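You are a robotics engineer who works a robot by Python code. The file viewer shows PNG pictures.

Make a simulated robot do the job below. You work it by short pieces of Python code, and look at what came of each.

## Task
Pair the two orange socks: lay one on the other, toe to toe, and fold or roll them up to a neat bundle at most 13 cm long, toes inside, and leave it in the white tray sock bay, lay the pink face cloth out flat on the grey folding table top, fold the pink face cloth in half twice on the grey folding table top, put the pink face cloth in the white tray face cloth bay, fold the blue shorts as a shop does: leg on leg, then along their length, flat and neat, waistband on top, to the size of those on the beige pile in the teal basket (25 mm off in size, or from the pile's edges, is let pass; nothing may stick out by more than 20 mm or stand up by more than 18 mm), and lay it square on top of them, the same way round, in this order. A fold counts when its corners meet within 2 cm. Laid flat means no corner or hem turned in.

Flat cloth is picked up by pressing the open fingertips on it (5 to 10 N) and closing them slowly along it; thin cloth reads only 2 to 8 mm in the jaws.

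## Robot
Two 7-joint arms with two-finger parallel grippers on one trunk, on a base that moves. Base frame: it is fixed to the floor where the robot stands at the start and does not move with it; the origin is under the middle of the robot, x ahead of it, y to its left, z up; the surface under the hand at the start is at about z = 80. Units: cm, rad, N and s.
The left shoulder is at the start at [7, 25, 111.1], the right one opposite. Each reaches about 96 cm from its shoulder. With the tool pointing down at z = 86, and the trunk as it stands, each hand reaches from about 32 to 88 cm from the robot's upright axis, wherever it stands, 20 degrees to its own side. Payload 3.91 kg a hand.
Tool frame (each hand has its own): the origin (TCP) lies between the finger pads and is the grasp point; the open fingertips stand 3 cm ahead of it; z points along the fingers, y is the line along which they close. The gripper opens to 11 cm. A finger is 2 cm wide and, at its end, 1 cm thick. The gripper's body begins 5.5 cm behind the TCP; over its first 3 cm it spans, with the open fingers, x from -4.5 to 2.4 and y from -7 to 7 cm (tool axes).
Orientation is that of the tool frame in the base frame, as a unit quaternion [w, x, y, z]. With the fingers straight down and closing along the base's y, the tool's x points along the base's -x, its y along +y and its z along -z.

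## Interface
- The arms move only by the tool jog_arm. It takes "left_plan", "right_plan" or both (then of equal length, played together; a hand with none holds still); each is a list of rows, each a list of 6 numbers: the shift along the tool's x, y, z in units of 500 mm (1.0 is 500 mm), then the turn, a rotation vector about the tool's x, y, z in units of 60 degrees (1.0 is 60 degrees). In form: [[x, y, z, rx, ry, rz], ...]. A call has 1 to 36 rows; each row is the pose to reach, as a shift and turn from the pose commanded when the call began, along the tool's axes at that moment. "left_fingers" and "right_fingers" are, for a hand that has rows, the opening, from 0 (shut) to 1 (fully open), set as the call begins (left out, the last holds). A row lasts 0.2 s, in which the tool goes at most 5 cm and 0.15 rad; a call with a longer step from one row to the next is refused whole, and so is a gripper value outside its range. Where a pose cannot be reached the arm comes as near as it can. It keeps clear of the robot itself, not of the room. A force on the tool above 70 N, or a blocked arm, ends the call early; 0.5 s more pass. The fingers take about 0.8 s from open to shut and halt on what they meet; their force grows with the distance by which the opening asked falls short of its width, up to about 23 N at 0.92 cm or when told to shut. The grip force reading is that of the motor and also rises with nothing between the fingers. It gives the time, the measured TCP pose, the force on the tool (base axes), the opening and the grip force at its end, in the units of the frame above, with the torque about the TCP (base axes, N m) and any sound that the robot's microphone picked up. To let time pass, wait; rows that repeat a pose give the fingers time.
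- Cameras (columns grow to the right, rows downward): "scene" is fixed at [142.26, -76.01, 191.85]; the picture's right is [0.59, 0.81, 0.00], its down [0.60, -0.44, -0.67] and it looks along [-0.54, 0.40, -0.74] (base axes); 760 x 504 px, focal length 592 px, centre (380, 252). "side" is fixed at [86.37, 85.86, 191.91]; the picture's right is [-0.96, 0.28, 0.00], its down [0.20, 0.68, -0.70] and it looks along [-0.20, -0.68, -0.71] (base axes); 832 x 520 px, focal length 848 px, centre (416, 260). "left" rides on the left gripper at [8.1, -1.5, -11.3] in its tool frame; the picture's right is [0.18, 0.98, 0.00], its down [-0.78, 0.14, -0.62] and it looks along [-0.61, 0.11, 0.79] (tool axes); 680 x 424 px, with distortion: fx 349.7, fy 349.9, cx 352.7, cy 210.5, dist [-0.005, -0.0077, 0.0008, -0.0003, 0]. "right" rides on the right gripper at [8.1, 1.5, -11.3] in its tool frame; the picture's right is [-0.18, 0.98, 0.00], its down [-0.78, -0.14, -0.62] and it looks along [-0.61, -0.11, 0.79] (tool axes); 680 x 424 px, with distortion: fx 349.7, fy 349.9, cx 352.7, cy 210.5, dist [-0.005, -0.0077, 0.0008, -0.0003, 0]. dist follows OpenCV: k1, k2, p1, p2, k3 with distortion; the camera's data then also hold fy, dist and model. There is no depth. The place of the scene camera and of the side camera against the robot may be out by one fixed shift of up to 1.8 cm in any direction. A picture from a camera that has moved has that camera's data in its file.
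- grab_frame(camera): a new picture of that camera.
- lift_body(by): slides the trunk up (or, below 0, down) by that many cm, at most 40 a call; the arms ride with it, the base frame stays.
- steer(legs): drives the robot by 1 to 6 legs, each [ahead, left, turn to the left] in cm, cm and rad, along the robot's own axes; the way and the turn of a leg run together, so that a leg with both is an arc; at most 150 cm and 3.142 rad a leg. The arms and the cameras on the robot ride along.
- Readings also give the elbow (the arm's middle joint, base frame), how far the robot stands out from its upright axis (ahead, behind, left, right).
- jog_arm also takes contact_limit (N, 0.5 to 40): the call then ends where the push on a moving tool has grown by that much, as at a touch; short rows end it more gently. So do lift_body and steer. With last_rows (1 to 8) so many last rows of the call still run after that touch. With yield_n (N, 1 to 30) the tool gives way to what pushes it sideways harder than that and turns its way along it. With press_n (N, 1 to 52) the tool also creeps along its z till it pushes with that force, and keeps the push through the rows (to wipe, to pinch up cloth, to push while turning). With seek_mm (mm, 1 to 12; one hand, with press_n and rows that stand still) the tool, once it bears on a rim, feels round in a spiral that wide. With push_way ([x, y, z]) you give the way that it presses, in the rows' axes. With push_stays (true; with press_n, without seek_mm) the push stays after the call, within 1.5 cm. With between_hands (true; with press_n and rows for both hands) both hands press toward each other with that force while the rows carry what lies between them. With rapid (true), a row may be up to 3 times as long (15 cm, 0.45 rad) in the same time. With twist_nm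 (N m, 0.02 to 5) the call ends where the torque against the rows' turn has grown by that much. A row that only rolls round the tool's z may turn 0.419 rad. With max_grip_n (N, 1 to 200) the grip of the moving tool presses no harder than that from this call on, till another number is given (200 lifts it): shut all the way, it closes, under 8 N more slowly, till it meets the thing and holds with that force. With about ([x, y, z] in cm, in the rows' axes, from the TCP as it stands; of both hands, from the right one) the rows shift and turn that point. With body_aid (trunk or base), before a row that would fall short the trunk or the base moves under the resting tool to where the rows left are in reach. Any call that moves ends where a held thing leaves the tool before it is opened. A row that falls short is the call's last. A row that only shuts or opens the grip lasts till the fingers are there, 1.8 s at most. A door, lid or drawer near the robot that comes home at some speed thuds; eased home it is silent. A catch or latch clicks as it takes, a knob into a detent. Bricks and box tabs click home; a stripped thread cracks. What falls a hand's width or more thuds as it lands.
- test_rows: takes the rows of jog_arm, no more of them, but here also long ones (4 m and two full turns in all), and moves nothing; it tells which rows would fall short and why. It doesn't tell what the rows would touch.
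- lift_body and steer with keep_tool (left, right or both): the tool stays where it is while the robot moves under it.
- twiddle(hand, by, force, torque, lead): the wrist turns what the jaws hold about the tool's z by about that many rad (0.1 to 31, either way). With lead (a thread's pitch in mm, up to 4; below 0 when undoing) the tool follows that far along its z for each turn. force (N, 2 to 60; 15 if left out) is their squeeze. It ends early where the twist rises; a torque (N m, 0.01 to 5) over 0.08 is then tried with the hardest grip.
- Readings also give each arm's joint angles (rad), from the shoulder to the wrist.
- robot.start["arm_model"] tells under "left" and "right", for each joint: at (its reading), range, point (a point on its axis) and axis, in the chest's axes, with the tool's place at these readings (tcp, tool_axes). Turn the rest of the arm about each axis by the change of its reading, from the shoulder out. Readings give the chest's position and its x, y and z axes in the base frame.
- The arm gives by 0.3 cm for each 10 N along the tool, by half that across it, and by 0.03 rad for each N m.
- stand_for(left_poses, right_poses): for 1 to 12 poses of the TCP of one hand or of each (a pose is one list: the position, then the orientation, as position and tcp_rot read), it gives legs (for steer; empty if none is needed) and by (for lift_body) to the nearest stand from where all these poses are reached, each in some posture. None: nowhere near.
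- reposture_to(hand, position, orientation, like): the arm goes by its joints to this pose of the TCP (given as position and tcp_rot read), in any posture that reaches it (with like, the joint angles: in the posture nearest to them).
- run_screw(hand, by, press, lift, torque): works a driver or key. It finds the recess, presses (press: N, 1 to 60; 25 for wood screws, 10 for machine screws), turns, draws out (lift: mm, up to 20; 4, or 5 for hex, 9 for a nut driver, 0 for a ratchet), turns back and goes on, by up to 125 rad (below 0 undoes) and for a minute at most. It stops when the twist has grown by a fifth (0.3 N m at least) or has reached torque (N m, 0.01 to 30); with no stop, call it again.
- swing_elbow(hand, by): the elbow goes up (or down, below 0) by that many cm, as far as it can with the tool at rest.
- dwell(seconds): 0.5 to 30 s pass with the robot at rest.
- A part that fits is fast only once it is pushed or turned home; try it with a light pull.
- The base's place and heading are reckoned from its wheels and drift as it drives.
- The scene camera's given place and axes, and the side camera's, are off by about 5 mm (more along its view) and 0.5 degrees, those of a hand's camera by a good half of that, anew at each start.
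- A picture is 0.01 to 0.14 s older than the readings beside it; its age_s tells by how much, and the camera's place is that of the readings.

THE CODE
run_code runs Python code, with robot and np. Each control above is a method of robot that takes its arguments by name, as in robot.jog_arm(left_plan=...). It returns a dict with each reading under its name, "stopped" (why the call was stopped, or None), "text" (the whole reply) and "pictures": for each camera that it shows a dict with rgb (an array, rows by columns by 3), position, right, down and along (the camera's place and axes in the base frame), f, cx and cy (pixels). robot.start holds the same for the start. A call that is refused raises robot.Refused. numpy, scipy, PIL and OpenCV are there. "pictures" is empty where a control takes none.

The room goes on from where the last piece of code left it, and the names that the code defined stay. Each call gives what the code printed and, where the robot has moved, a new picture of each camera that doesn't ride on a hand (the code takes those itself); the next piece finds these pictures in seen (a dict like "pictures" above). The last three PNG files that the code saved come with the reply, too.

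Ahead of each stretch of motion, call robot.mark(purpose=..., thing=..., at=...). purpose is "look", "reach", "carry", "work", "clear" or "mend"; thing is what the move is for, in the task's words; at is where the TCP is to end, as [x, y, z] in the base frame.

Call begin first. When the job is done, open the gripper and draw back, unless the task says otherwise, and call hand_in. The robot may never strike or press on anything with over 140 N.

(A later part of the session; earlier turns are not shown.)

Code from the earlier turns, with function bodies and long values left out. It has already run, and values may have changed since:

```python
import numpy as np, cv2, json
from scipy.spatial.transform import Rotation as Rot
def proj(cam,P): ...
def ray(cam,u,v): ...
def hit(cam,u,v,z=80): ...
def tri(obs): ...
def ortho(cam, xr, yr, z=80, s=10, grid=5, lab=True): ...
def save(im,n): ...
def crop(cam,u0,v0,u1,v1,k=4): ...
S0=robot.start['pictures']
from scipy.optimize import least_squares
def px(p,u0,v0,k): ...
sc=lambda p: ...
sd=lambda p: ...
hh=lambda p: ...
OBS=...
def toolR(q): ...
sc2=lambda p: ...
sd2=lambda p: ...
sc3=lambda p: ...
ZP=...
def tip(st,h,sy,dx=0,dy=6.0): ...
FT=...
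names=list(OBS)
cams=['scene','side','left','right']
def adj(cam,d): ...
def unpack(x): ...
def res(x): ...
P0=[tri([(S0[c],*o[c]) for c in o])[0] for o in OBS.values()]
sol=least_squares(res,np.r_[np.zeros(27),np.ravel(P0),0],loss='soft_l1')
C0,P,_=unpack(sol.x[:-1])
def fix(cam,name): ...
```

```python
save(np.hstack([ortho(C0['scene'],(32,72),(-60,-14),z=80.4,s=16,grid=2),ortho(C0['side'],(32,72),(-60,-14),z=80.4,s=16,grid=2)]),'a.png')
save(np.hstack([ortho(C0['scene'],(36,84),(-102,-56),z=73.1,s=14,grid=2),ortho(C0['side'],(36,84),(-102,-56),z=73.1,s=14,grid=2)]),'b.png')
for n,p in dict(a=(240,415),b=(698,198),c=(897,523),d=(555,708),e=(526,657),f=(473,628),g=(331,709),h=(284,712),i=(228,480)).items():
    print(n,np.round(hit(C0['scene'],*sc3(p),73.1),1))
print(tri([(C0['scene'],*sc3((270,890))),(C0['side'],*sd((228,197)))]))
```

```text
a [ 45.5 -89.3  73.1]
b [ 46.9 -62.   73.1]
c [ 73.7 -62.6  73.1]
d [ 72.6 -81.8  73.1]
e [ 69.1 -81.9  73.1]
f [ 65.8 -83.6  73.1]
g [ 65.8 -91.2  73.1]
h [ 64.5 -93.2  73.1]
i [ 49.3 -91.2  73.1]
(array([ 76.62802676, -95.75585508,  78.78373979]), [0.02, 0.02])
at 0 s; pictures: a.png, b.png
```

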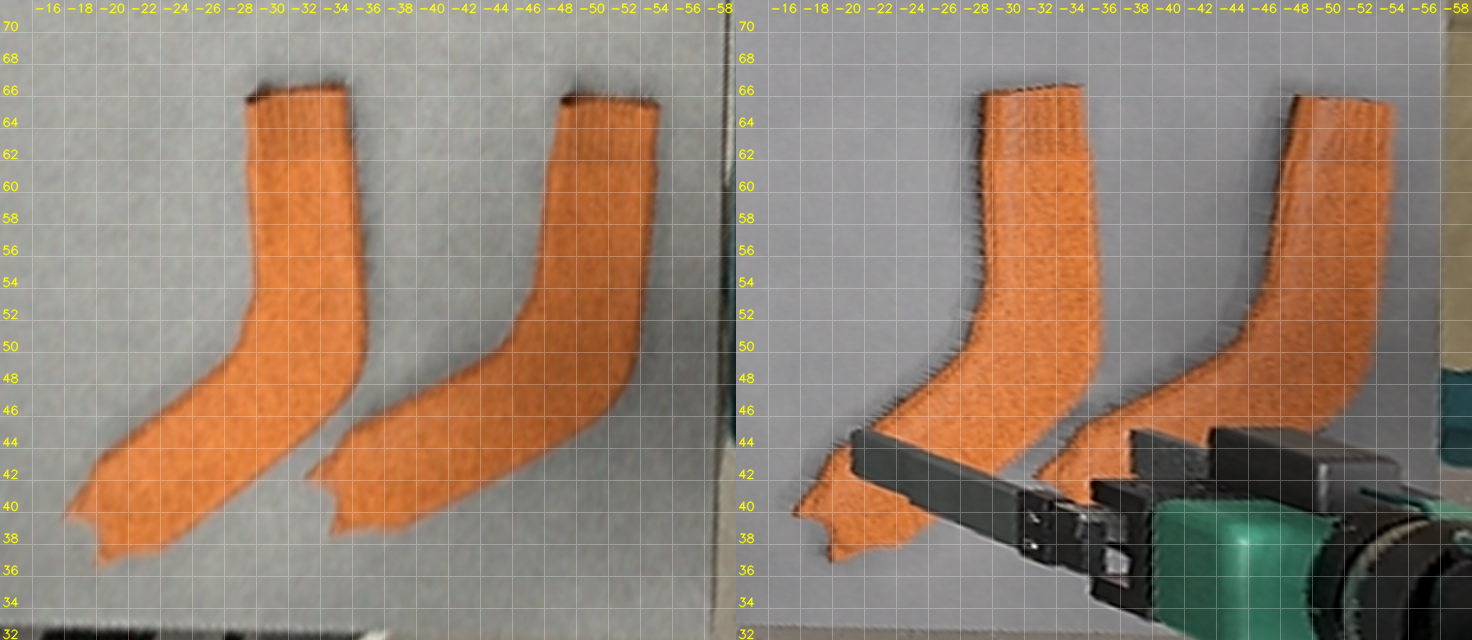

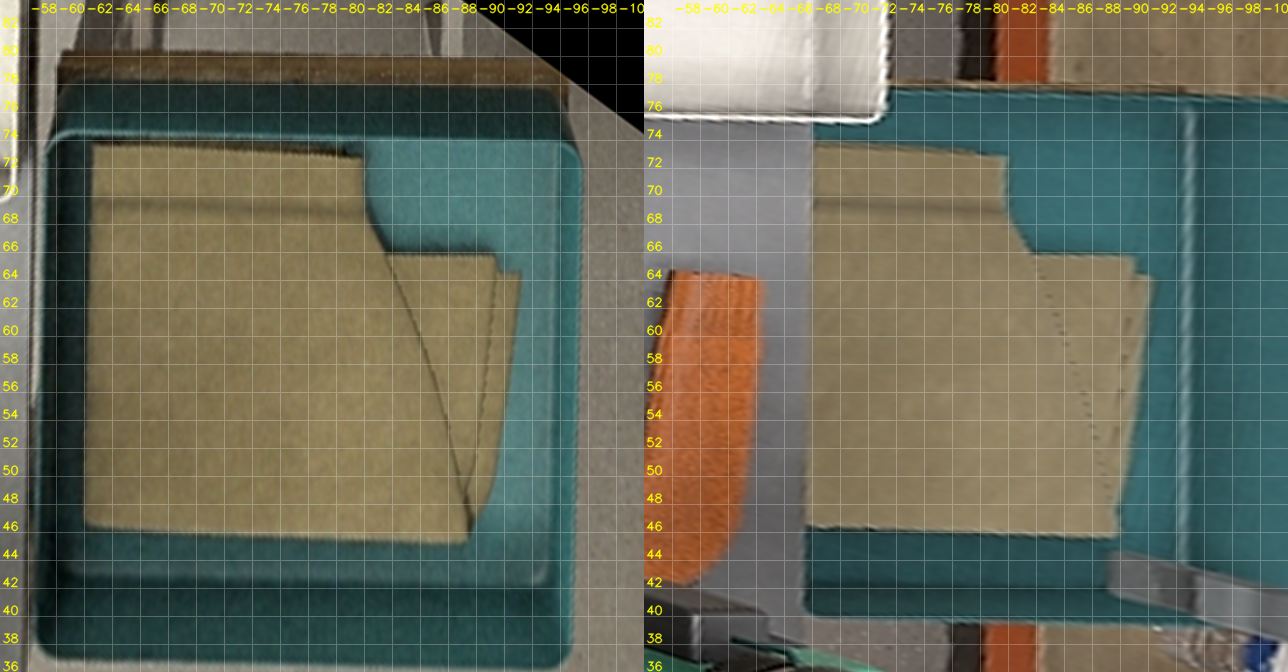

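```python
def o2w(r,c,xr,yr,s): return np.stack([xr[1]-(np.asarray(r)+.5)/s, yr[1]-(np.asarray(c)+.5)/s],-1)
def mask(im,kind):
    f=im.astype(float)+1; R,G,B=f[...,0],f[...,1],f[...,2]
    if kind=='orange': m=(R/B>1.75)&(R/G>1.3)&(G/B>1.15)
    if kind=='pink': m=(R/G>1.25)&(B/G>1.0)
    if kind=='blue': m=(B/R>1.3)&(B/G>1.12)
    return m.astype(np.uint8)
def contours(cam,kind,xr,yr,z,s=10,amin=10):
    m=mask(ortho(cam,xr,yr,z,s,grid=0),kind)
    m=cv2.morphologyEx(m,cv2.MORPH_OPEN,np.ones((3,3),np.uint8))
    cs,_=cv2.findContours(m,cv2.RETR_EXTERNAL,cv2.CHAIN_APPROX_NONE)
    cs=[c for c in cs if cv2.contourArea(c)>amin*s*s]
    cs.sort(key=lambda c:-cv2.contourArea(c))
    return [o2w(c[:,0,1],c[:,0,0],xr,yr,s) for c in cs]
cs=contours(C0['scene'],'orange',(32,72),(-58,-14),80.4)
cs.sort(key=lambda c:c[:,1].mean()); SA,SB=cs
from scipy.spatial import cKDTree
def icp(A,B,th0=0):
    t=cKDTree(B); ca=A.mean(0)
    def T(x,P=A):
        c,s=np.cos(x[2]),np.sin(x[2]); return (P-ca)@np.array([[c,s],[-s,c]])+ca+x[:2]
    r=least_squares(lambda x:t.query(T(x))[0],np.r_[B.mean(0)-ca,th0],diff_step=None,x_scale=[1,1,.1])
    return r.x,(lambda P:T(r.x,np.asarray(P,float))),np.sqrt(np.mean(r.fun**2))
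xAB,TAB,e=icp(SA,SB,.18); print(xAB,np.degrees(xAB[2]),e)
print(TAB([[62.8,-51.8],[42.9,-38.3],[47,-52]]))

R0=np.diag([-1.,1,-1])
def RD(yaw,tilt=0,tdir=0):
    # yaw deg about z; fingers lean by tilt deg toward base direction tdir
    R=Rot.from_euler('z',yaw,degrees=True).as_matrix()@R0
    if tilt:
        a=np.radians(tdir); R=Rot.from_rotvec(np.radians(tilt)*np.array([np.sin(a),-np.cos(a),0])).as_matrix()@R
    return R
ST=dict(robot.start)
def cur(h): return np.array(ST[h+'_position'],float),toolR(ST[h+'_tcp_rot'])
def quat(R):
    q=Rot.from_matrix(R).as_quat(); return [q[3],q[0],q[1],q[2]]
def row(p0,R0_,p,R): return list(R0_.T@(np.asarray(p,float)-p0)/50)+list(Rot.from_matrix(R0_.T@R).as_rotvec()/np.radians(60))
def test(**k):
    a={h+'_plan':[row(*cur(h),p,R) for p,R in v] for h,v in k.items()}
    r=robot.test_rows(**a); print(r['text']); return r
print(RD(0,30,0)[:,2])
test(right=[((62.8,-51.8,95),RD(-96)),((62.8,-51.8,83),RD(-96)),((63,-32,92),RD(-85)),((63,-32,83),RD(-85))],
     left=[((42.9,-38.3,95),RD(25)),((42.9,-38.3,83),RD(25)),((42,-23,92),RD(36)),((42,-23,83),RD(36))])
```

```text
[-0.09457397 17.03310902  0.17541294] 10.050421199733481 0.06413346511044345
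[[ 63.41893529 -32.71608679]
 [ 41.46836036 -22.89609391]
 [ 47.89629622 -35.67035086]]
[ 0.5        0.        -0.8660254]
left hand would fall short: row 1, 2, 3 (row 1: the arm would meet the robot's body; short by 11.4 cm and 0.087 rad; another posture of the arm reaches the last pose; with body_aid the robot looks for a place from which the rows are in reach)
at 0 s; pictures: scene, side
```

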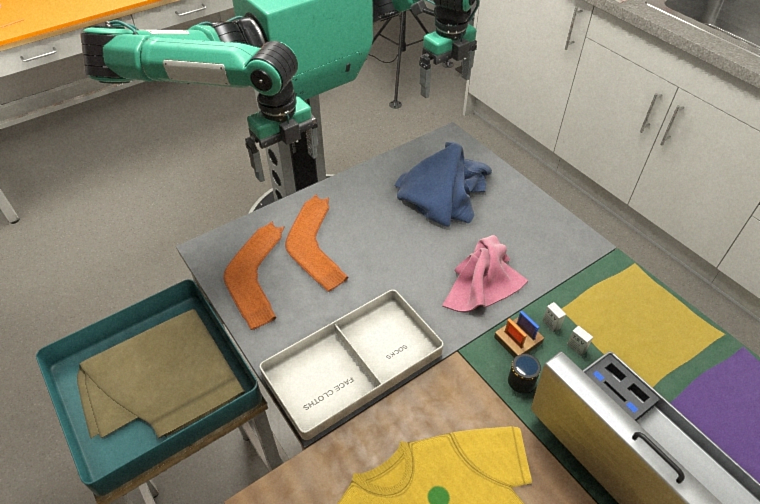

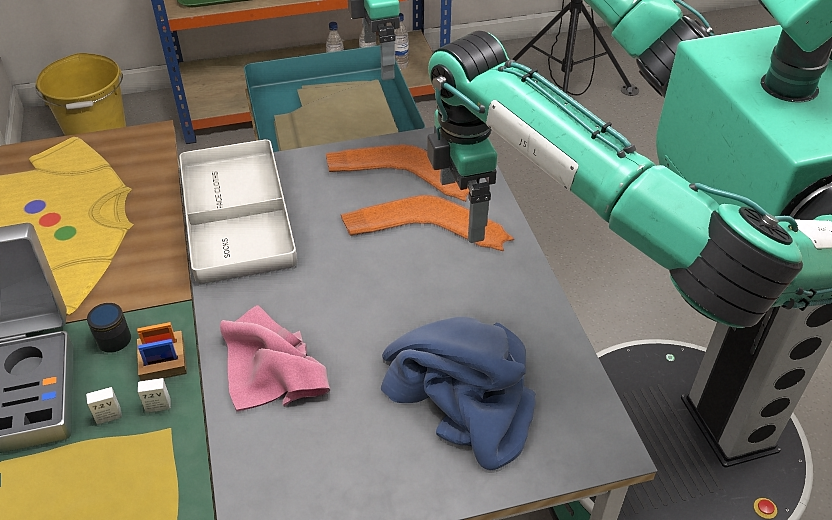

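```python
def sh(L,d): return [(np.array(p,float)-np.array(d),R) for p,R in L]
Rr=[((62.8,-51.8,95),RD(-96)),((62.8,-51.8,83),RD(-96)),((63,-32,92),RD(-85)),((63,-32,83),RD(-85))]
Ll=[((42.9,-38.3,95),RD(25)),((42.9,-38.3,83),RD(25)),((42,-23,92),RD(36)),((42,-23,83),RD(36))]
for d in [(0,-12,0),(0,-18,0),(0,-24,0),(3,-24,0),(0,-30,0)]:
    print(d); test(right=sh(Rr,d),left=sh(Ll,d))
print('pink')
for d in [(0,-18,0),(0,-24,0),(4,-20,0)]:
    print(d); test(left=sh([((88,2,92),RD(0,20,0)),((90,2,83),RD(0,20,0))],d),right=sh([((84,-15,92),RD(0,20,0)),((85,-15,83),RD(0,20,0))],d))
    test(right=sh([((84,-33,92),RD(-90)),((86,-33,84),RD(-90)),((86,-50,84),RD(-90))],d))
r=robot.stand_for(left_poses=[list(p)+quat(R) for p,R in Ll],right_poses=[list(p)+quat(R) for p,R in Rr]);print(r['text'])
```

```text
(0, -12, 0)
every row is in reach
(0, -18, 0)
every row is in reach
(0, -24, 0)
every row is in reach
(3, -24, 0)
every row is in reach
(0, -30, 0)
every row is in reach
pink
(0, -18, 0)
right hand would fall short: row 2 (row 2: the arm is stretched; short by 0.7 cm and 0.0 rad; the last pose is in reach with the trunk moved by -5.0 cm; with body_aid the robot looks for a place from which the rows are in reach)
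right hand would fall short: row 1, 2, 3 (row 1: joint 4 at its end (1 is at the shoulder); short by 0.6 cm and 0.017 rad; no clear posture reaches the last pose from here; it does with the base 10.0 cm ahead and 0.0 to the left; it does with the tool turned by [0.0, -0.524, 0.0] rad about the base axes; with body_aid the robot looks for a place from which the rows are in reach)
(0, -24, 0)
right hand would fall short: row 1, 2 (row 1: the arm is stretched; short by 1.6 cm and 0.017 rad; no clear posture reaches the last pose from here; it does with the base 10.0 cm ahead and 0.0 to the left; with body_aid the robot looks for a place from which the rows are in reach)
right hand would fall short: row 1, 2, 3 (row 1: the arm is stretched; short by 2.0 cm and 0.07 rad; no clear posture reaches the last pose from here; it does with the base 10.0 cm ahead and 0.0 to the left; it does with the tool turned by [0.0, -0.524, 0.0] rad about the base axes; with body_aid the robot looks for a place from which the rows are in reach)
(4, -20, 0)
every row is in reach
every row is in reach
legs: [[0.0, -15.0, 0.0]]
by: 0.0
at 0 s; pictures: scene, side
```

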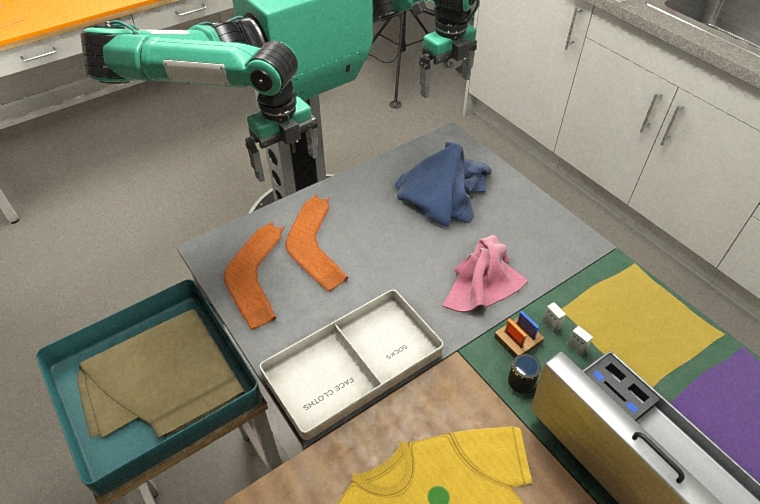

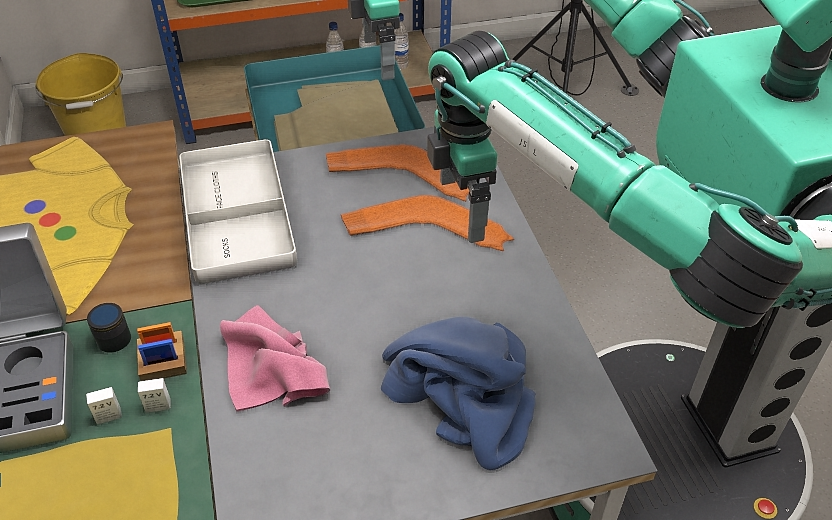

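```python
from scipy.interpolate import PchipInterpolator
from scipy.spatial.transform import Slerp
CMD={h:cur(h) for h in('left','right')}
def upd(r,show=True):
    global ST
    for k,v in r.items():
        if k not in('pictures','text'): ST[k]=v
    if show:
        s='t=%.1f stopped=%s'%(r['clock'],r['stopped'])
        for h in('left','right'):
            s+='\n %s p=%s F=%s w=%s g=%s'%(h,np.round(r[h+'_position'],2).tolist(),np.round(r[h+'_wrist_force'],1).tolist(),r[h+'_grip_width'],r[h+'_grasp_force'])
        print(s)
def mkpath(keys,v=4.0,w=0.135,ease=True,start=None):
    # keys: {hand:[(p,R),...]} equal lengths; returns {hand:[(p,R)...]}
    hs=list(keys); K={h:[(start or CMD)[h]]+[(np.array(p,float),R) for p,R in keys[h]] for h in hs}
    n=len(K[hs[0]])
    seg=[max(max(np.linalg.norm(K[h][i+1][0]-K[h][i][0])/v, Rot.from_matrix(K[h][i][1].T@K[h][i+1][1]).magnitude()/w) for h in hs) for i in range(n-1)]
    t=np.r_[0,np.cumsum(np.maximum(seg,1e-3))]
    F={}
    for h in hs:
        P=np.array([k[0] for k in K[h]])
        F[h]=(PchipInterpolator(t,P,axis=0) if n>2 else (lambda s,P=P:P[0]+np.outer(np.asarray(s)/t[-1],P[1]-P[0])), Slerp(t,Rot.from_matrix([k[1] for k in K[h]])))
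    ss=np.linspace(0,t[-1],600); c=np.zeros(599)
    for h in hs:
        P=F[h][0](ss); Q=F[h][1](np.clip(ss,0,t[-1]))
        c=np.maximum(c,np.maximum(np.linalg.norm(np.diff(P,axis=0),axis=1)/v,(Q[:-1].inv()*Q[1:]).magnitude()/w))
    L=np.r_[0,np.cumsum(c+1e-9)]
    N=int(np.ceil(L[-1]+(1.5 if ease else 0)-1e-3)); N=max(N,1)
    wt=np.ones(N)
    if ease and N>=4: wt[0]=.5; wt[-1]=.3; wt[-2]=.7
    u=np.cumsum(wt)/wt.sum()*L[-1]; s=np.clip(np.interp(u,L,ss),0,t[-1]); s[-1]=t[-1]
    return {h:list(zip(F[h][0](s),F[h][1](s).as_matrix())) for h in hs}
def play(path,fingers={},hold=0,show=True,dry=False,**kw):
    path={h:list(p)+[p[-1]]*hold for h,p in path.items()}
    N=len(next(iter(path.values())))
    if dry:
        idx=np.unique(np.linspace(0,N-1,min(N,36)).round().astype(int))
        r=robot.test_rows(**{h+'_plan':[row(*CMD[h],*path[h][i]) for i in idx] for h in path}); print(N,'rows:',r['text']); return r
    for i in range(0,N,36):
        a={h+'_plan':[row(*CMD[h],p,R) for p,R in path[h][i:i+36]] for h in path}
        if i==0:
            for h,o in fingers.items(): a[h+'_fingers']=float(o)/11
        r=robot.jog_arm(**a,**kw); upd(r,show and (i+36>=N or r['stopped']))
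        for h in path:
            p,R=path[h][i:i+36][-1]; pm,Rm=cur(h)
            if r['stopped'] or 'press_n' in kw or np.linalg.norm(pm-p)>0.8:
                Fz=np.array(ST[h+'_wrist_force'])
                CMD[h]=(pm-0.03*(Fz@Rm[:,2])*Rm[:,2]*(1 if np.linalg.norm(Fz)>3 else 0), R if Rot.from_matrix(R.T@Rm).magnitude()<0.02 else Rm)
            else: CMD[h]=(np.array(p),R)
        ex=[l for l in r['text'].split('\n') if not any(l.startswith(k) for k in('clock','left_','right_','trunk','robot x','stands','chest','at '))]
        if ex: print('  note:',ex)
        if r['stopped']: break
    return r
def go(fingers={},v=4.0,w=0.135,hold=0,ease=True,dry=False,left=None,right=None,**kw):
    keys={h:k for h,k in(('left',left),('right',right)) if k is not None}
    return play(mkpath(keys,v,w,ease),fingers,hold,dry=dry,**kw)
def stay(hands,n=3,fingers={},**kw): return play({h:[CMD[h]]*n for h in hands},fingers,**kw)
def drive(legs,**kw):
    r=robot.steer(legs=legs,**kw); upd(r); print(r['robot x, y, heading'],r['chest position'])
    for h in CMD: CMD[h]=cur(h)
    return r
def grab(c):
    cam=robot.grab_frame(camera=c)['pictures'][c]
    return fix(cam,c) if c in('scene','side') else cam
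d=(5,-20,0); r=test(right=sh(Rr,d),left=sh(Ll+[((39,-20,83),RD(36))],d))
if 'every row' in r['text']:
    robot.mark(purpose='reach',thing='right orange sock',at=[62.9,-56.4,115.7])
    drive([[5,-20,0]])
```

```text
Traceback (most recent call last):
  File "code9", line 66, in <module>
    d=(5,-20,0); r=test(right=sh(Rr,d),left=sh(Ll+[((39,-20,83),RD(36))],d))
                   ~~~~^^^^^^^^^^^^^^^^^^^^^^^^^^^^^^^^^^^^^^^^^^^^^^^^^^^^^
  File "code7", line 42, in test
    r=robot.test_rows(**a); print(r['text']); return r
Refused: give rows for one hand, or as many for the one as for the other
at 0 s; pictures: none, as the robot has not moved
```

```python
d=(5,-20,0); r=test(right=sh(Rr+Rr[-1:],d),left=sh(Ll+[((39,-20,83),RD(36))],d))
if 'every row' in r['text']:
    robot.mark(purpose='reach',thing='right orange sock',at=[62.9,-56.4,115.7])
    drive([[5,-20,0]])
    cl,cr=grab('left'),grab('right')
    save(np.vstack([ortho(cl,(50,100),(-95,35),s=9),ortho(cr,(50,100),(-95,35),s=9)]),'c.png')
```

```text
every row is in reach
t=2.3 stopped=None
 left p=[61.95, -14.7, 117.21] F=[0.0, -0.2, 0.3] w=11.0 g=0.1
 right p=[62.79, -56.22, 115.74] F=[0.1, 0.1, -0.4] w=11.0 g=0.0
[4.71, -20.03, -0.003] [5.46, -19.78, 111.05]
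at 2 s; pictures: scene, side, c.png
```

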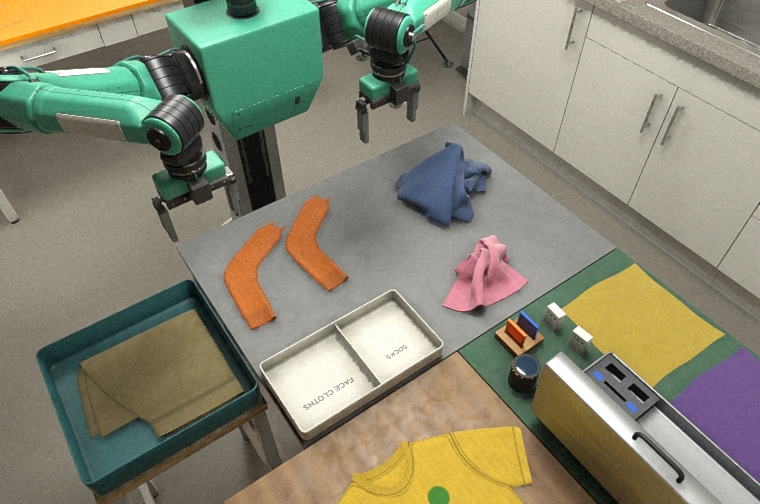

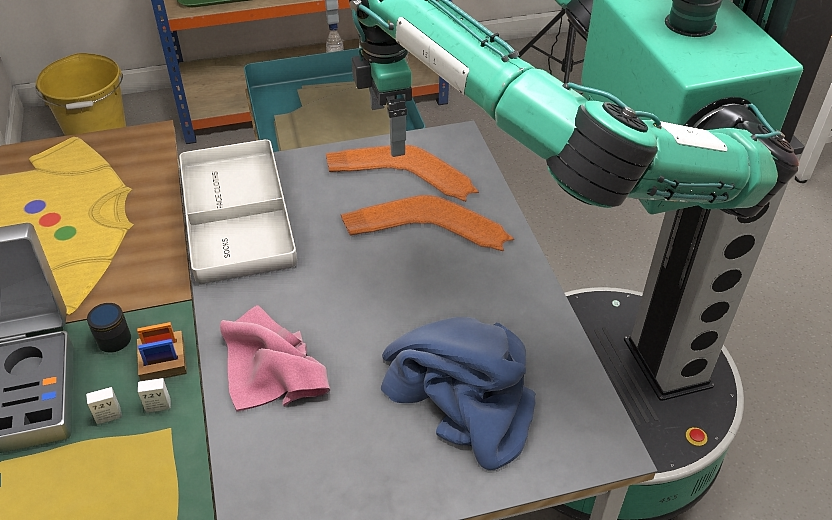

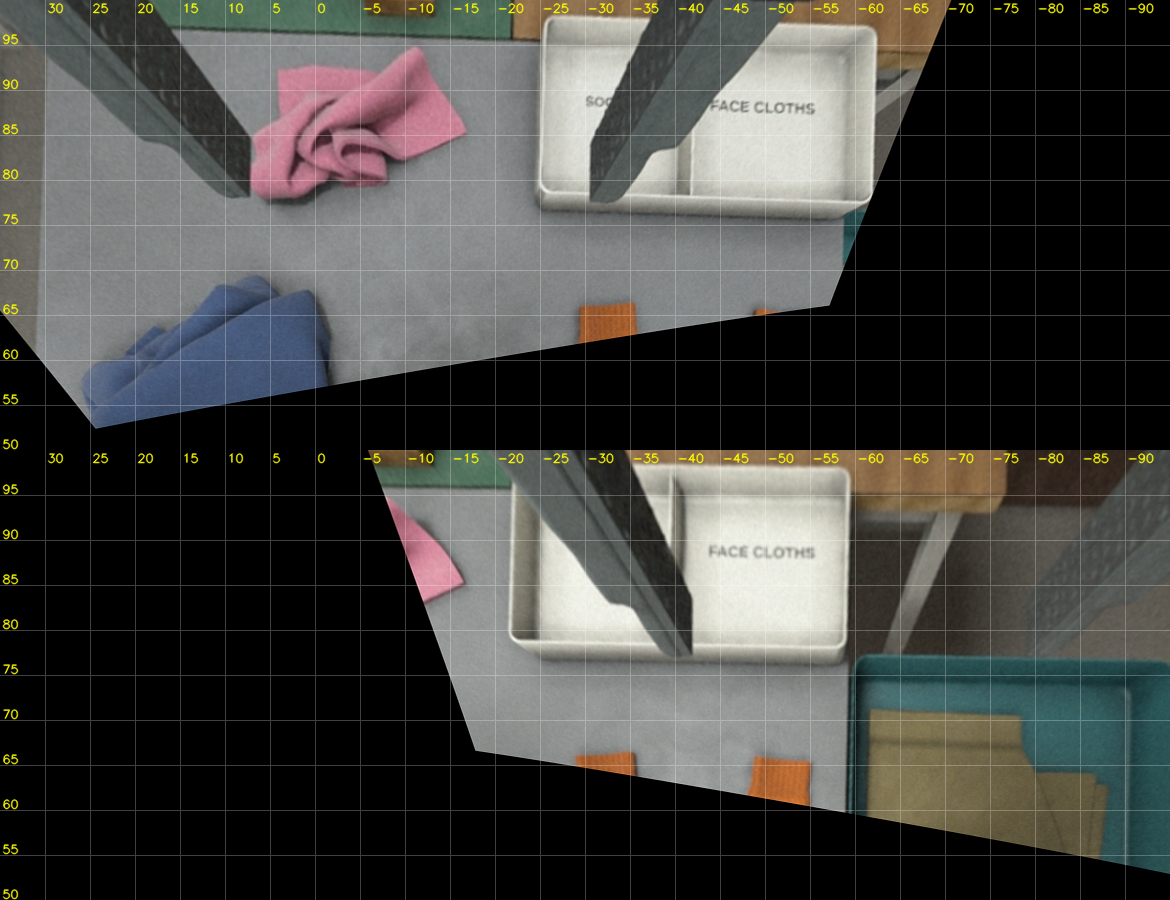

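```python
pR=np.array([62.3,-51.7]); pL=np.array([42.8,-38.5]); yR,yL=-98,29
robot.mark(purpose='reach',thing='right orange sock (cuff and toe)',at=[*pR,85])
K=dict(right=[((*pR,93),RD(yR+6)),((*pR,85),RD(yR))],left=[((44,-36.5,93),RD(yL-2)),((*pL,85),RD(yL))])
r=go(**K,dry=True)
if 'every row' in r['text']:
    go(**K,fingers=dict(left=4,right=4),v=4.5)
    cl,cr=grab('left'),grab('right')
    save(np.hstack([cl['rgb'],cr['rgb']]),'c.png')
    save(np.hstack([ortho(cl,(32,72),(-60,-24),z=80.4,s=16,grid=2),ortho(cr,(32,72),(-66,-30),z=80.4,s=16,grid=2)]),'a.png')
```

```text
16 rows: every row is in reach
t=6.5 stopped=None
 left p=[42.71, -38.55, 85.15] F=[0.0, 0.0, 0.0] w=3.95 g=0.0
 right p=[62.17, -51.74, 85.15] F=[0.3, 0.1, -0.2] w=3.98 g=0.1
  note: ["left joints allow a turn about the tool's z of: [5.236, -0.698]", "right joints allow a turn about the tool's z of: [3.665, -2.269]"]
at 7 s; pictures: scene, side, c.png, a.png
```

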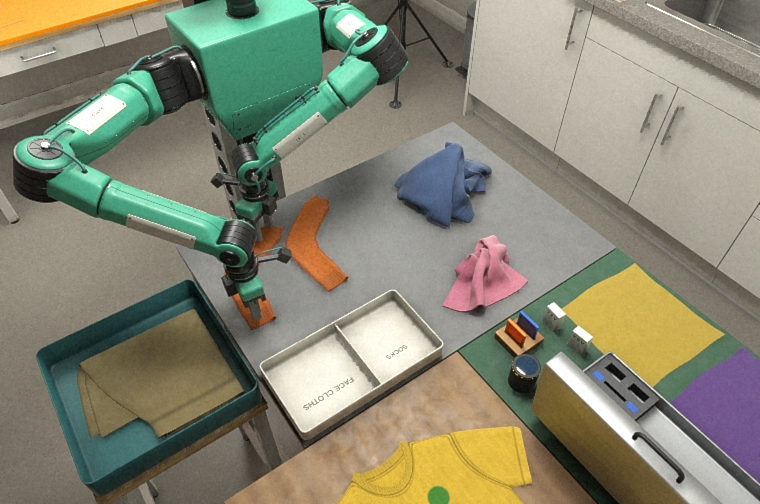

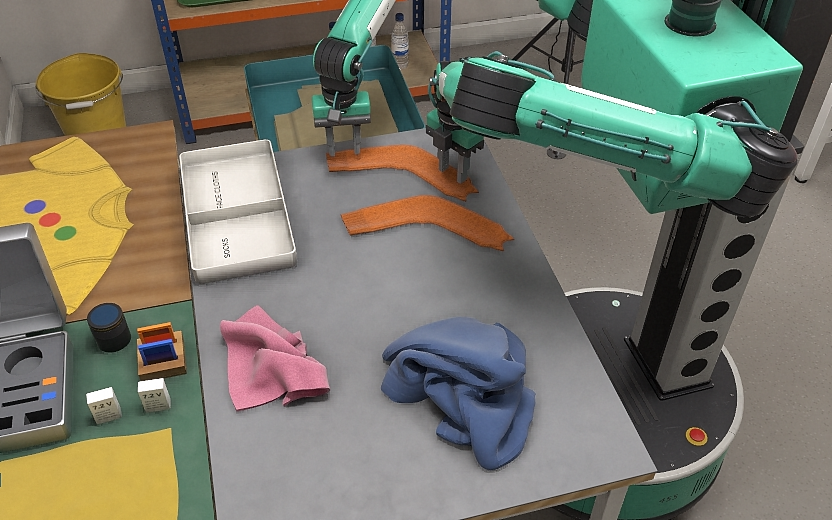

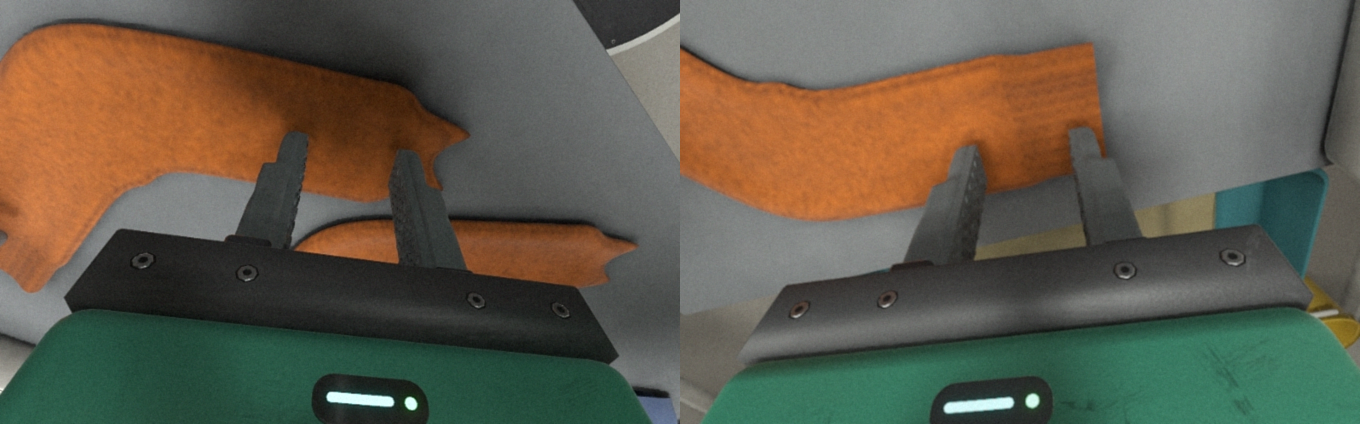

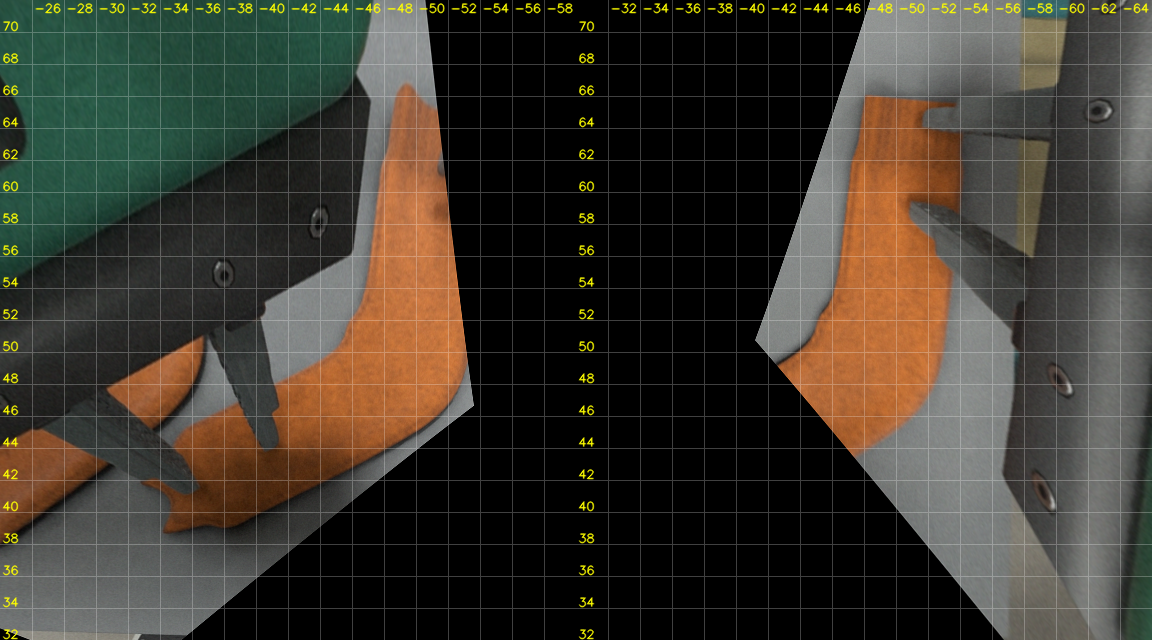

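```python
r=go(right=[((*pR,82.6),RD(yR))],left=[((*pL,82.6),RD(yL))],v=0.5,ease=False,contact_limit=3)
print(r['text'])
```

```text
t=8.2 stopped=stopped in row 5 (right hand): the force on the tool changed by as much as was asked; the commanded pose now lies on the row's line, as far along as the tool got
 left p=[42.68, -38.46, 83.22] F=[0.2, 0.2, -0.1] w=3.95 g=0.0
 right p=[62.21, -51.64, 83.37] F=[-0.3, -0.5, 2.6] w=3.98 g=0.0
  note: ["left joints allow a turn about the tool's z of: [5.236, -0.698]", "right joints allow a turn about the tool's z of: [3.665, -2.269]", "stopped in row 5 (right hand): the force on the tool changed by as much as was asked; the commanded pose now lies on the row's line, as far along as the tool got"]
clock: 8.2
left_position: [42.68, -38.46, 83.22]
left_tcp_rot: [0.001, -0.248, 0.969, 0.001]
left_wrist_force: [0.2, 0.2, -0.1]
left_wrist_torque: [-0.01, 0.02, 0.02]
left_grip_width: 3.95
left_grasp_force: 0.0
left_joint angles: [1.855, -0.262, -2.018, 1.705, 1.806, -1.035, 2.344]
left_elbow: [48.89, -6.92, 121.01]
right_position: [62.21, -51.64, 83.37]
right_tcp_rot: [-0.001, 0.755, 0.656, 0.0]
right_wrist_force: [-0.3, -0.5, 2.6]
right_wrist_torque: [0.03, 0.01, 0.01]
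right_grip_width: 3.98
right_grasp_force: 0.0
right_joint angles: [1.85, 0.899, -2.176, 1.799, -1.482, 1.159, -0.606]
right_elbow: [37.3, -75.11, 117.29]
left joints allow a turn about the tool's z of: [5.236, -0.698]
right joints allow a turn about the tool's z of: [3.665, -2.269]
trunk travel left (down, up): [-54.6, 39.4]
robot x, y, heading: [4.7, -20.02, -0.003]
stands out: [63.0, 29.0, 32.0, 64.0]
chest position: [5.41, -19.93, 111.1]
chest axes: [[1.0, -0.0034, -0.0036], [0.0034, 1.0, 0.0019], [0.0036, -0.0019, 1.0]]
stopped in row 5 (right hand): the force on the tool changed by as much as was asked; the commanded pose now lies on the row's line, as far along as the tool got
at 8 s; pictures: scene, side
```

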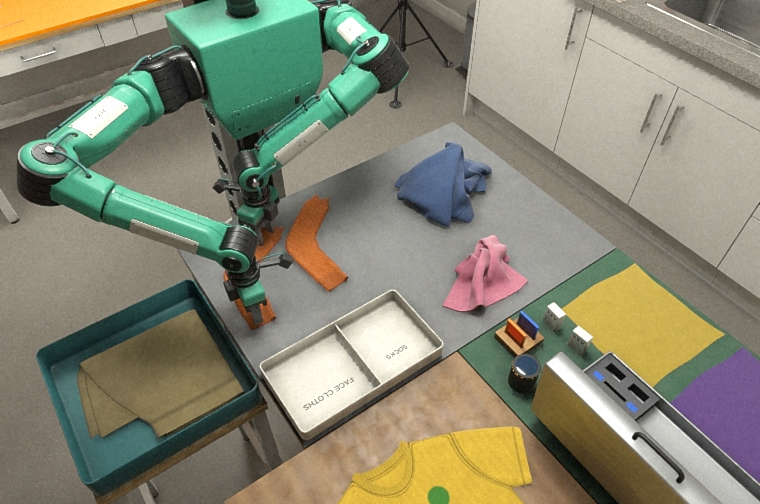

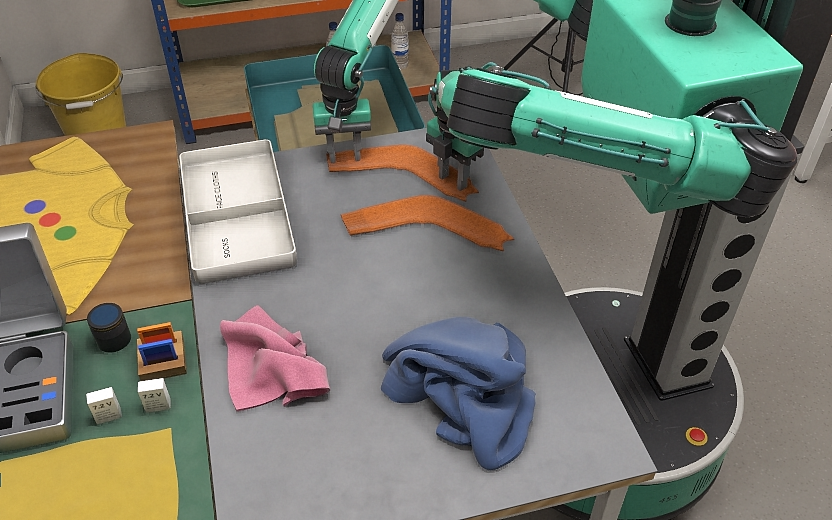

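```python
B=['left','right']
r=stay(B,5,press_n=7,push_stays=True)
print({h:np.round(CMD[h][0],2) for h in B})
dR=np.array([-np.cos(np.radians(8)),np.sin(np.radians(8)),0]); dL=np.array([.48,-.88,0])
path={h:[(CMD[h][0]+d*s,CMD[h][1]) for s in(.3,.7,1.1,1.5,1.6,1.6,1.6)] for h,d in(('left',dL),('right',dR))}
r=play(path,fingers=dict(left=0,right=0),press_n=7,max_grip_n=7)
cl,cr=grab('left'),grab('right')
save(np.hstack([cl['rgb'],cr['rgb']]),'c.png')
```

```text
t=9.3 stopped=None
 left p=[42.66, -38.49, 83.03] F=[0.7, 1.3, 8.3] w=3.95 g=0.1
 right p=[62.2, -51.64, 83.32] F=[-0.8, -1.2, 8.3] w=3.98 g=0.0
  note: ["left joints allow a turn about the tool's z of: [5.236, -0.698]", "right joints allow a turn about the tool's z of: [3.665, -2.269]"]
{'left': array([ 42.66, -38.49,  82.78]), 'right': array([ 62.2 , -51.64,  83.07])}
t=11.2 stopped=None
 left p=[43.46, -39.93, 83.04] F=[0.1, 1.2, 7.1] w=1.4 g=0.4
 right p=[60.64, -51.42, 83.34] F=[0.5, 0.6, 6.6] w=1.43 g=1.2
  note: ["left joints allow a turn about the tool's z of: [5.236, -0.698]", "right joints allow a turn about the tool's z of: [3.491, -2.443]"]
at 11 s; pictures: scene, side, c.png
```

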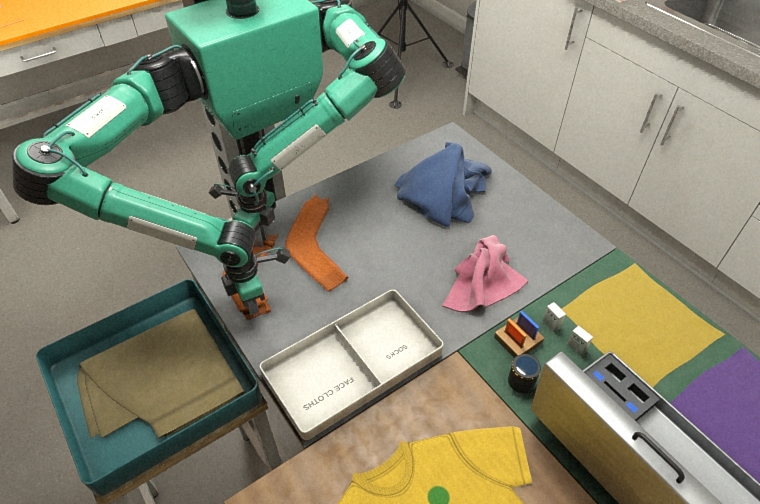

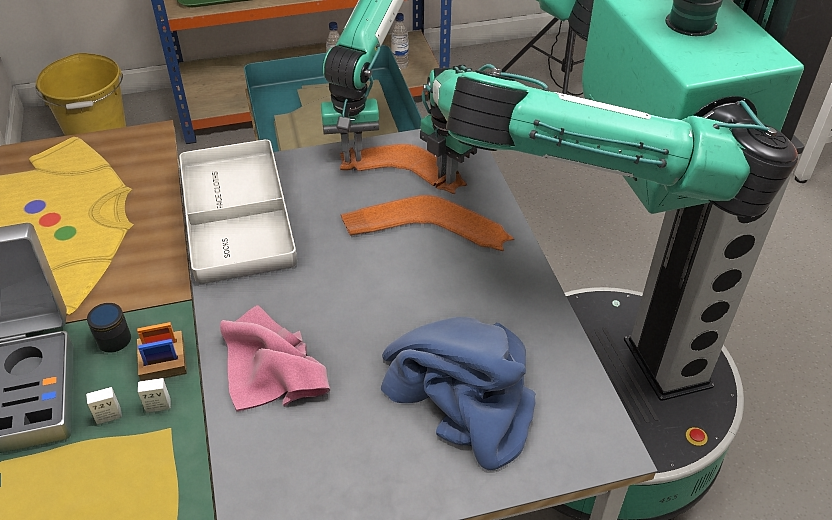

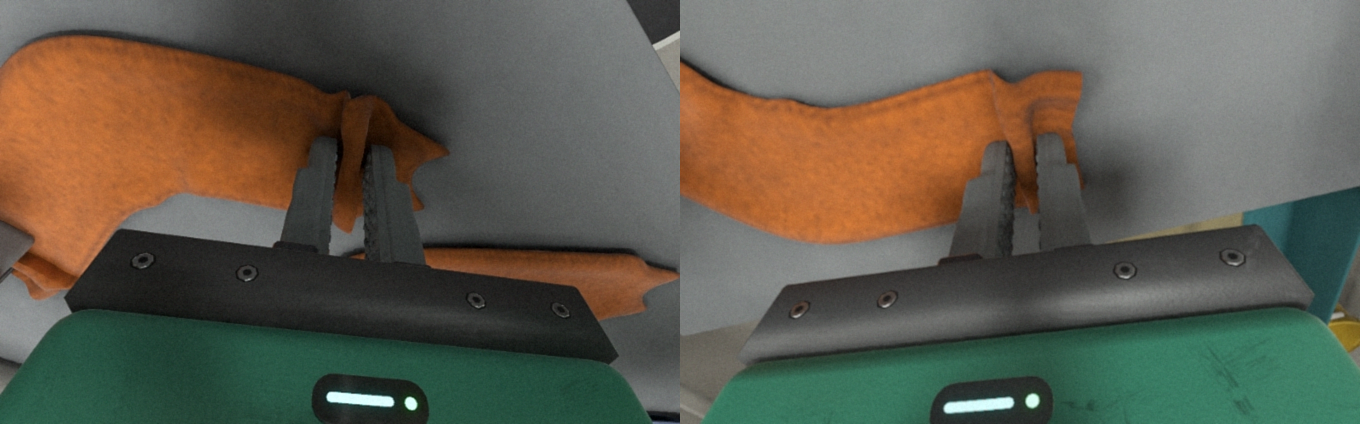

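```python
r=stay(B,3,fingers=dict(left=0,right=0),max_grip_n=200)
cl,cr=grab('left'),grab('right')
save(np.hstack([cl['rgb'],cr['rgb']]),'c.png')
print({h:np.round(CMD[h][0],2) for h in B})
```

```text
t=12.2 stopped=None
 left p=[43.48, -39.92, 83.05] F=[0.6, -1.3, 6.4] w=0.4 g=7.1
 right p=[60.64, -51.43, 83.34] F=[0.3, 0.2, 7.2] w=0.4 g=5.7
  note: ["left joints allow a turn about the tool's z of: [5.236, -0.698]", "right joints allow a turn about the tool's z of: [3.491, -2.443]"]
{'left': array([ 43.46, -39.93,  82.83]), 'right': array([ 60.64, -51.42,  83.14])}
at 12 s; pictures: scene, side, c.png
```

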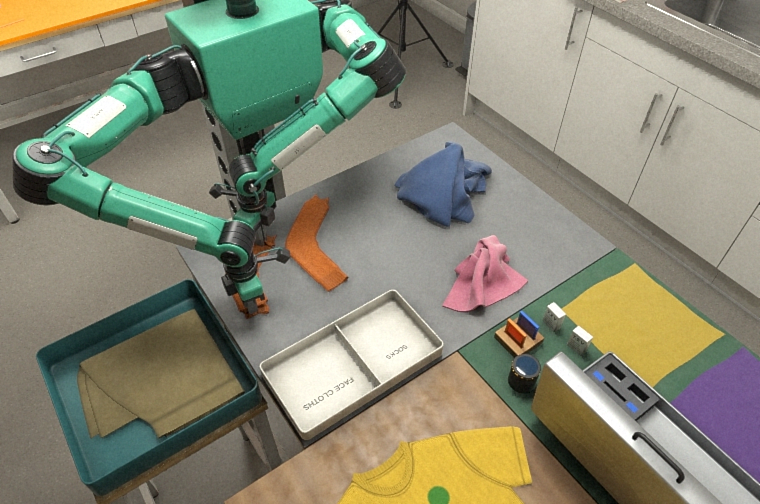

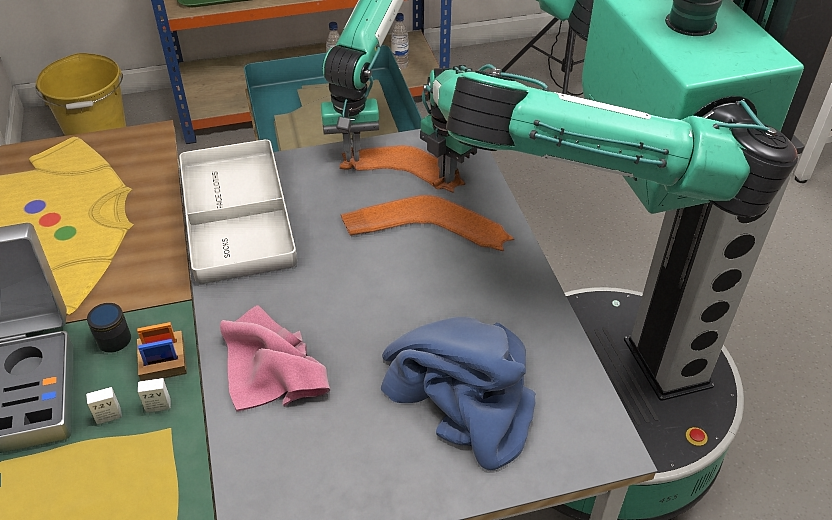

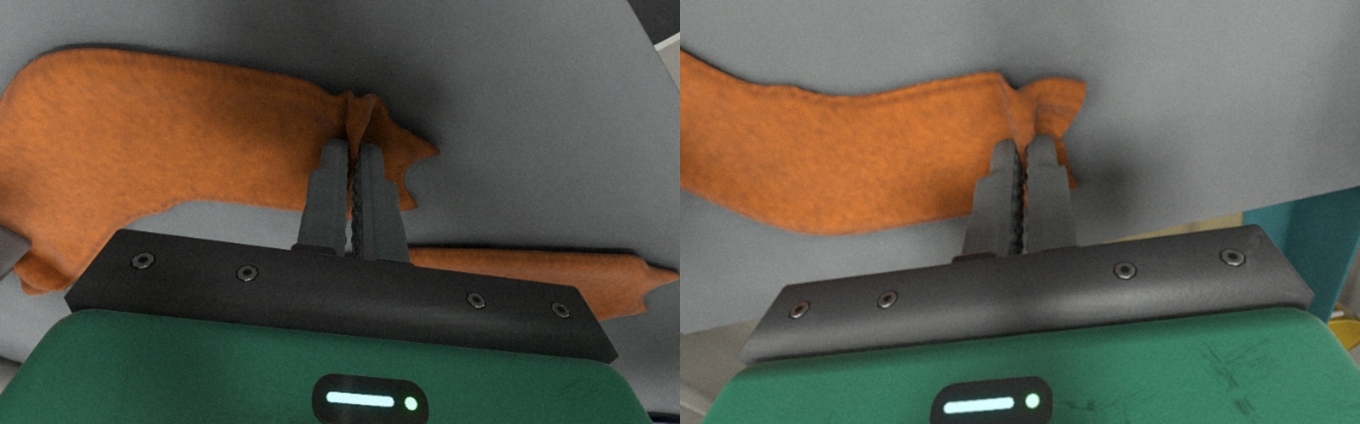

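```python
gL=CMD['left'][0][:2].copy(); gR=CMD['right'][0][:2].copy()
tL,tR=TAB([gL,gR]); ch=(tR-tL)/np.linalg.norm(tR-tL); nn=np.array([-ch[1],ch[0]]); print(tL,tR,nn)
robot.mark(purpose='carry',thing='right orange sock onto the left one',at=[*tR,84])
go(left=[((*(gL-nn*1),89),RD(yL)),((*(.6*gL+.4*tL-2*nn),93),RD(yL+4)),((*(tL-3*nn),93),RD(yL+10))],
   right=[((*(gR-nn*1),89.3),RD(yR)),((*(.6*gR+.4*tR-2*nn),93.3),RD(yR+4)),((*(tR-3*nn),93.3),RD(yR+10))],v=2.5)
cl,cr=grab('left'),grab('right')
save(np.hstack([cl['rgb'],cr['rgb']]),'c.png')
cs_,cd_=grab('scene'),grab('side')
save(np.hstack([crop(cs_,230,140,390,320,4),crop(cd_,320,100,530,280,4)]),'a.png')
```

```text
[ 42.30383828 -24.40352951] [ 61.22632255 -32.71881105] [0.40230844 0.91550419]
t=15.0 stopped=None
 left p=[41.11, -27.1, 92.87] F=[0.1, 0.0, -0.3] w=0.4 g=7.1
 right p=[59.99, -35.48, 93.25] F=[0.2, -0.2, 0.2] w=0.4 g=5.5
  note: ["left joints allow a turn about the tool's z of: [5.585, -0.873]", "right joints allow a turn about the tool's z of: [3.665, -2.443]"]
at 16 s; pictures: scene, side, c.png, a.png
```

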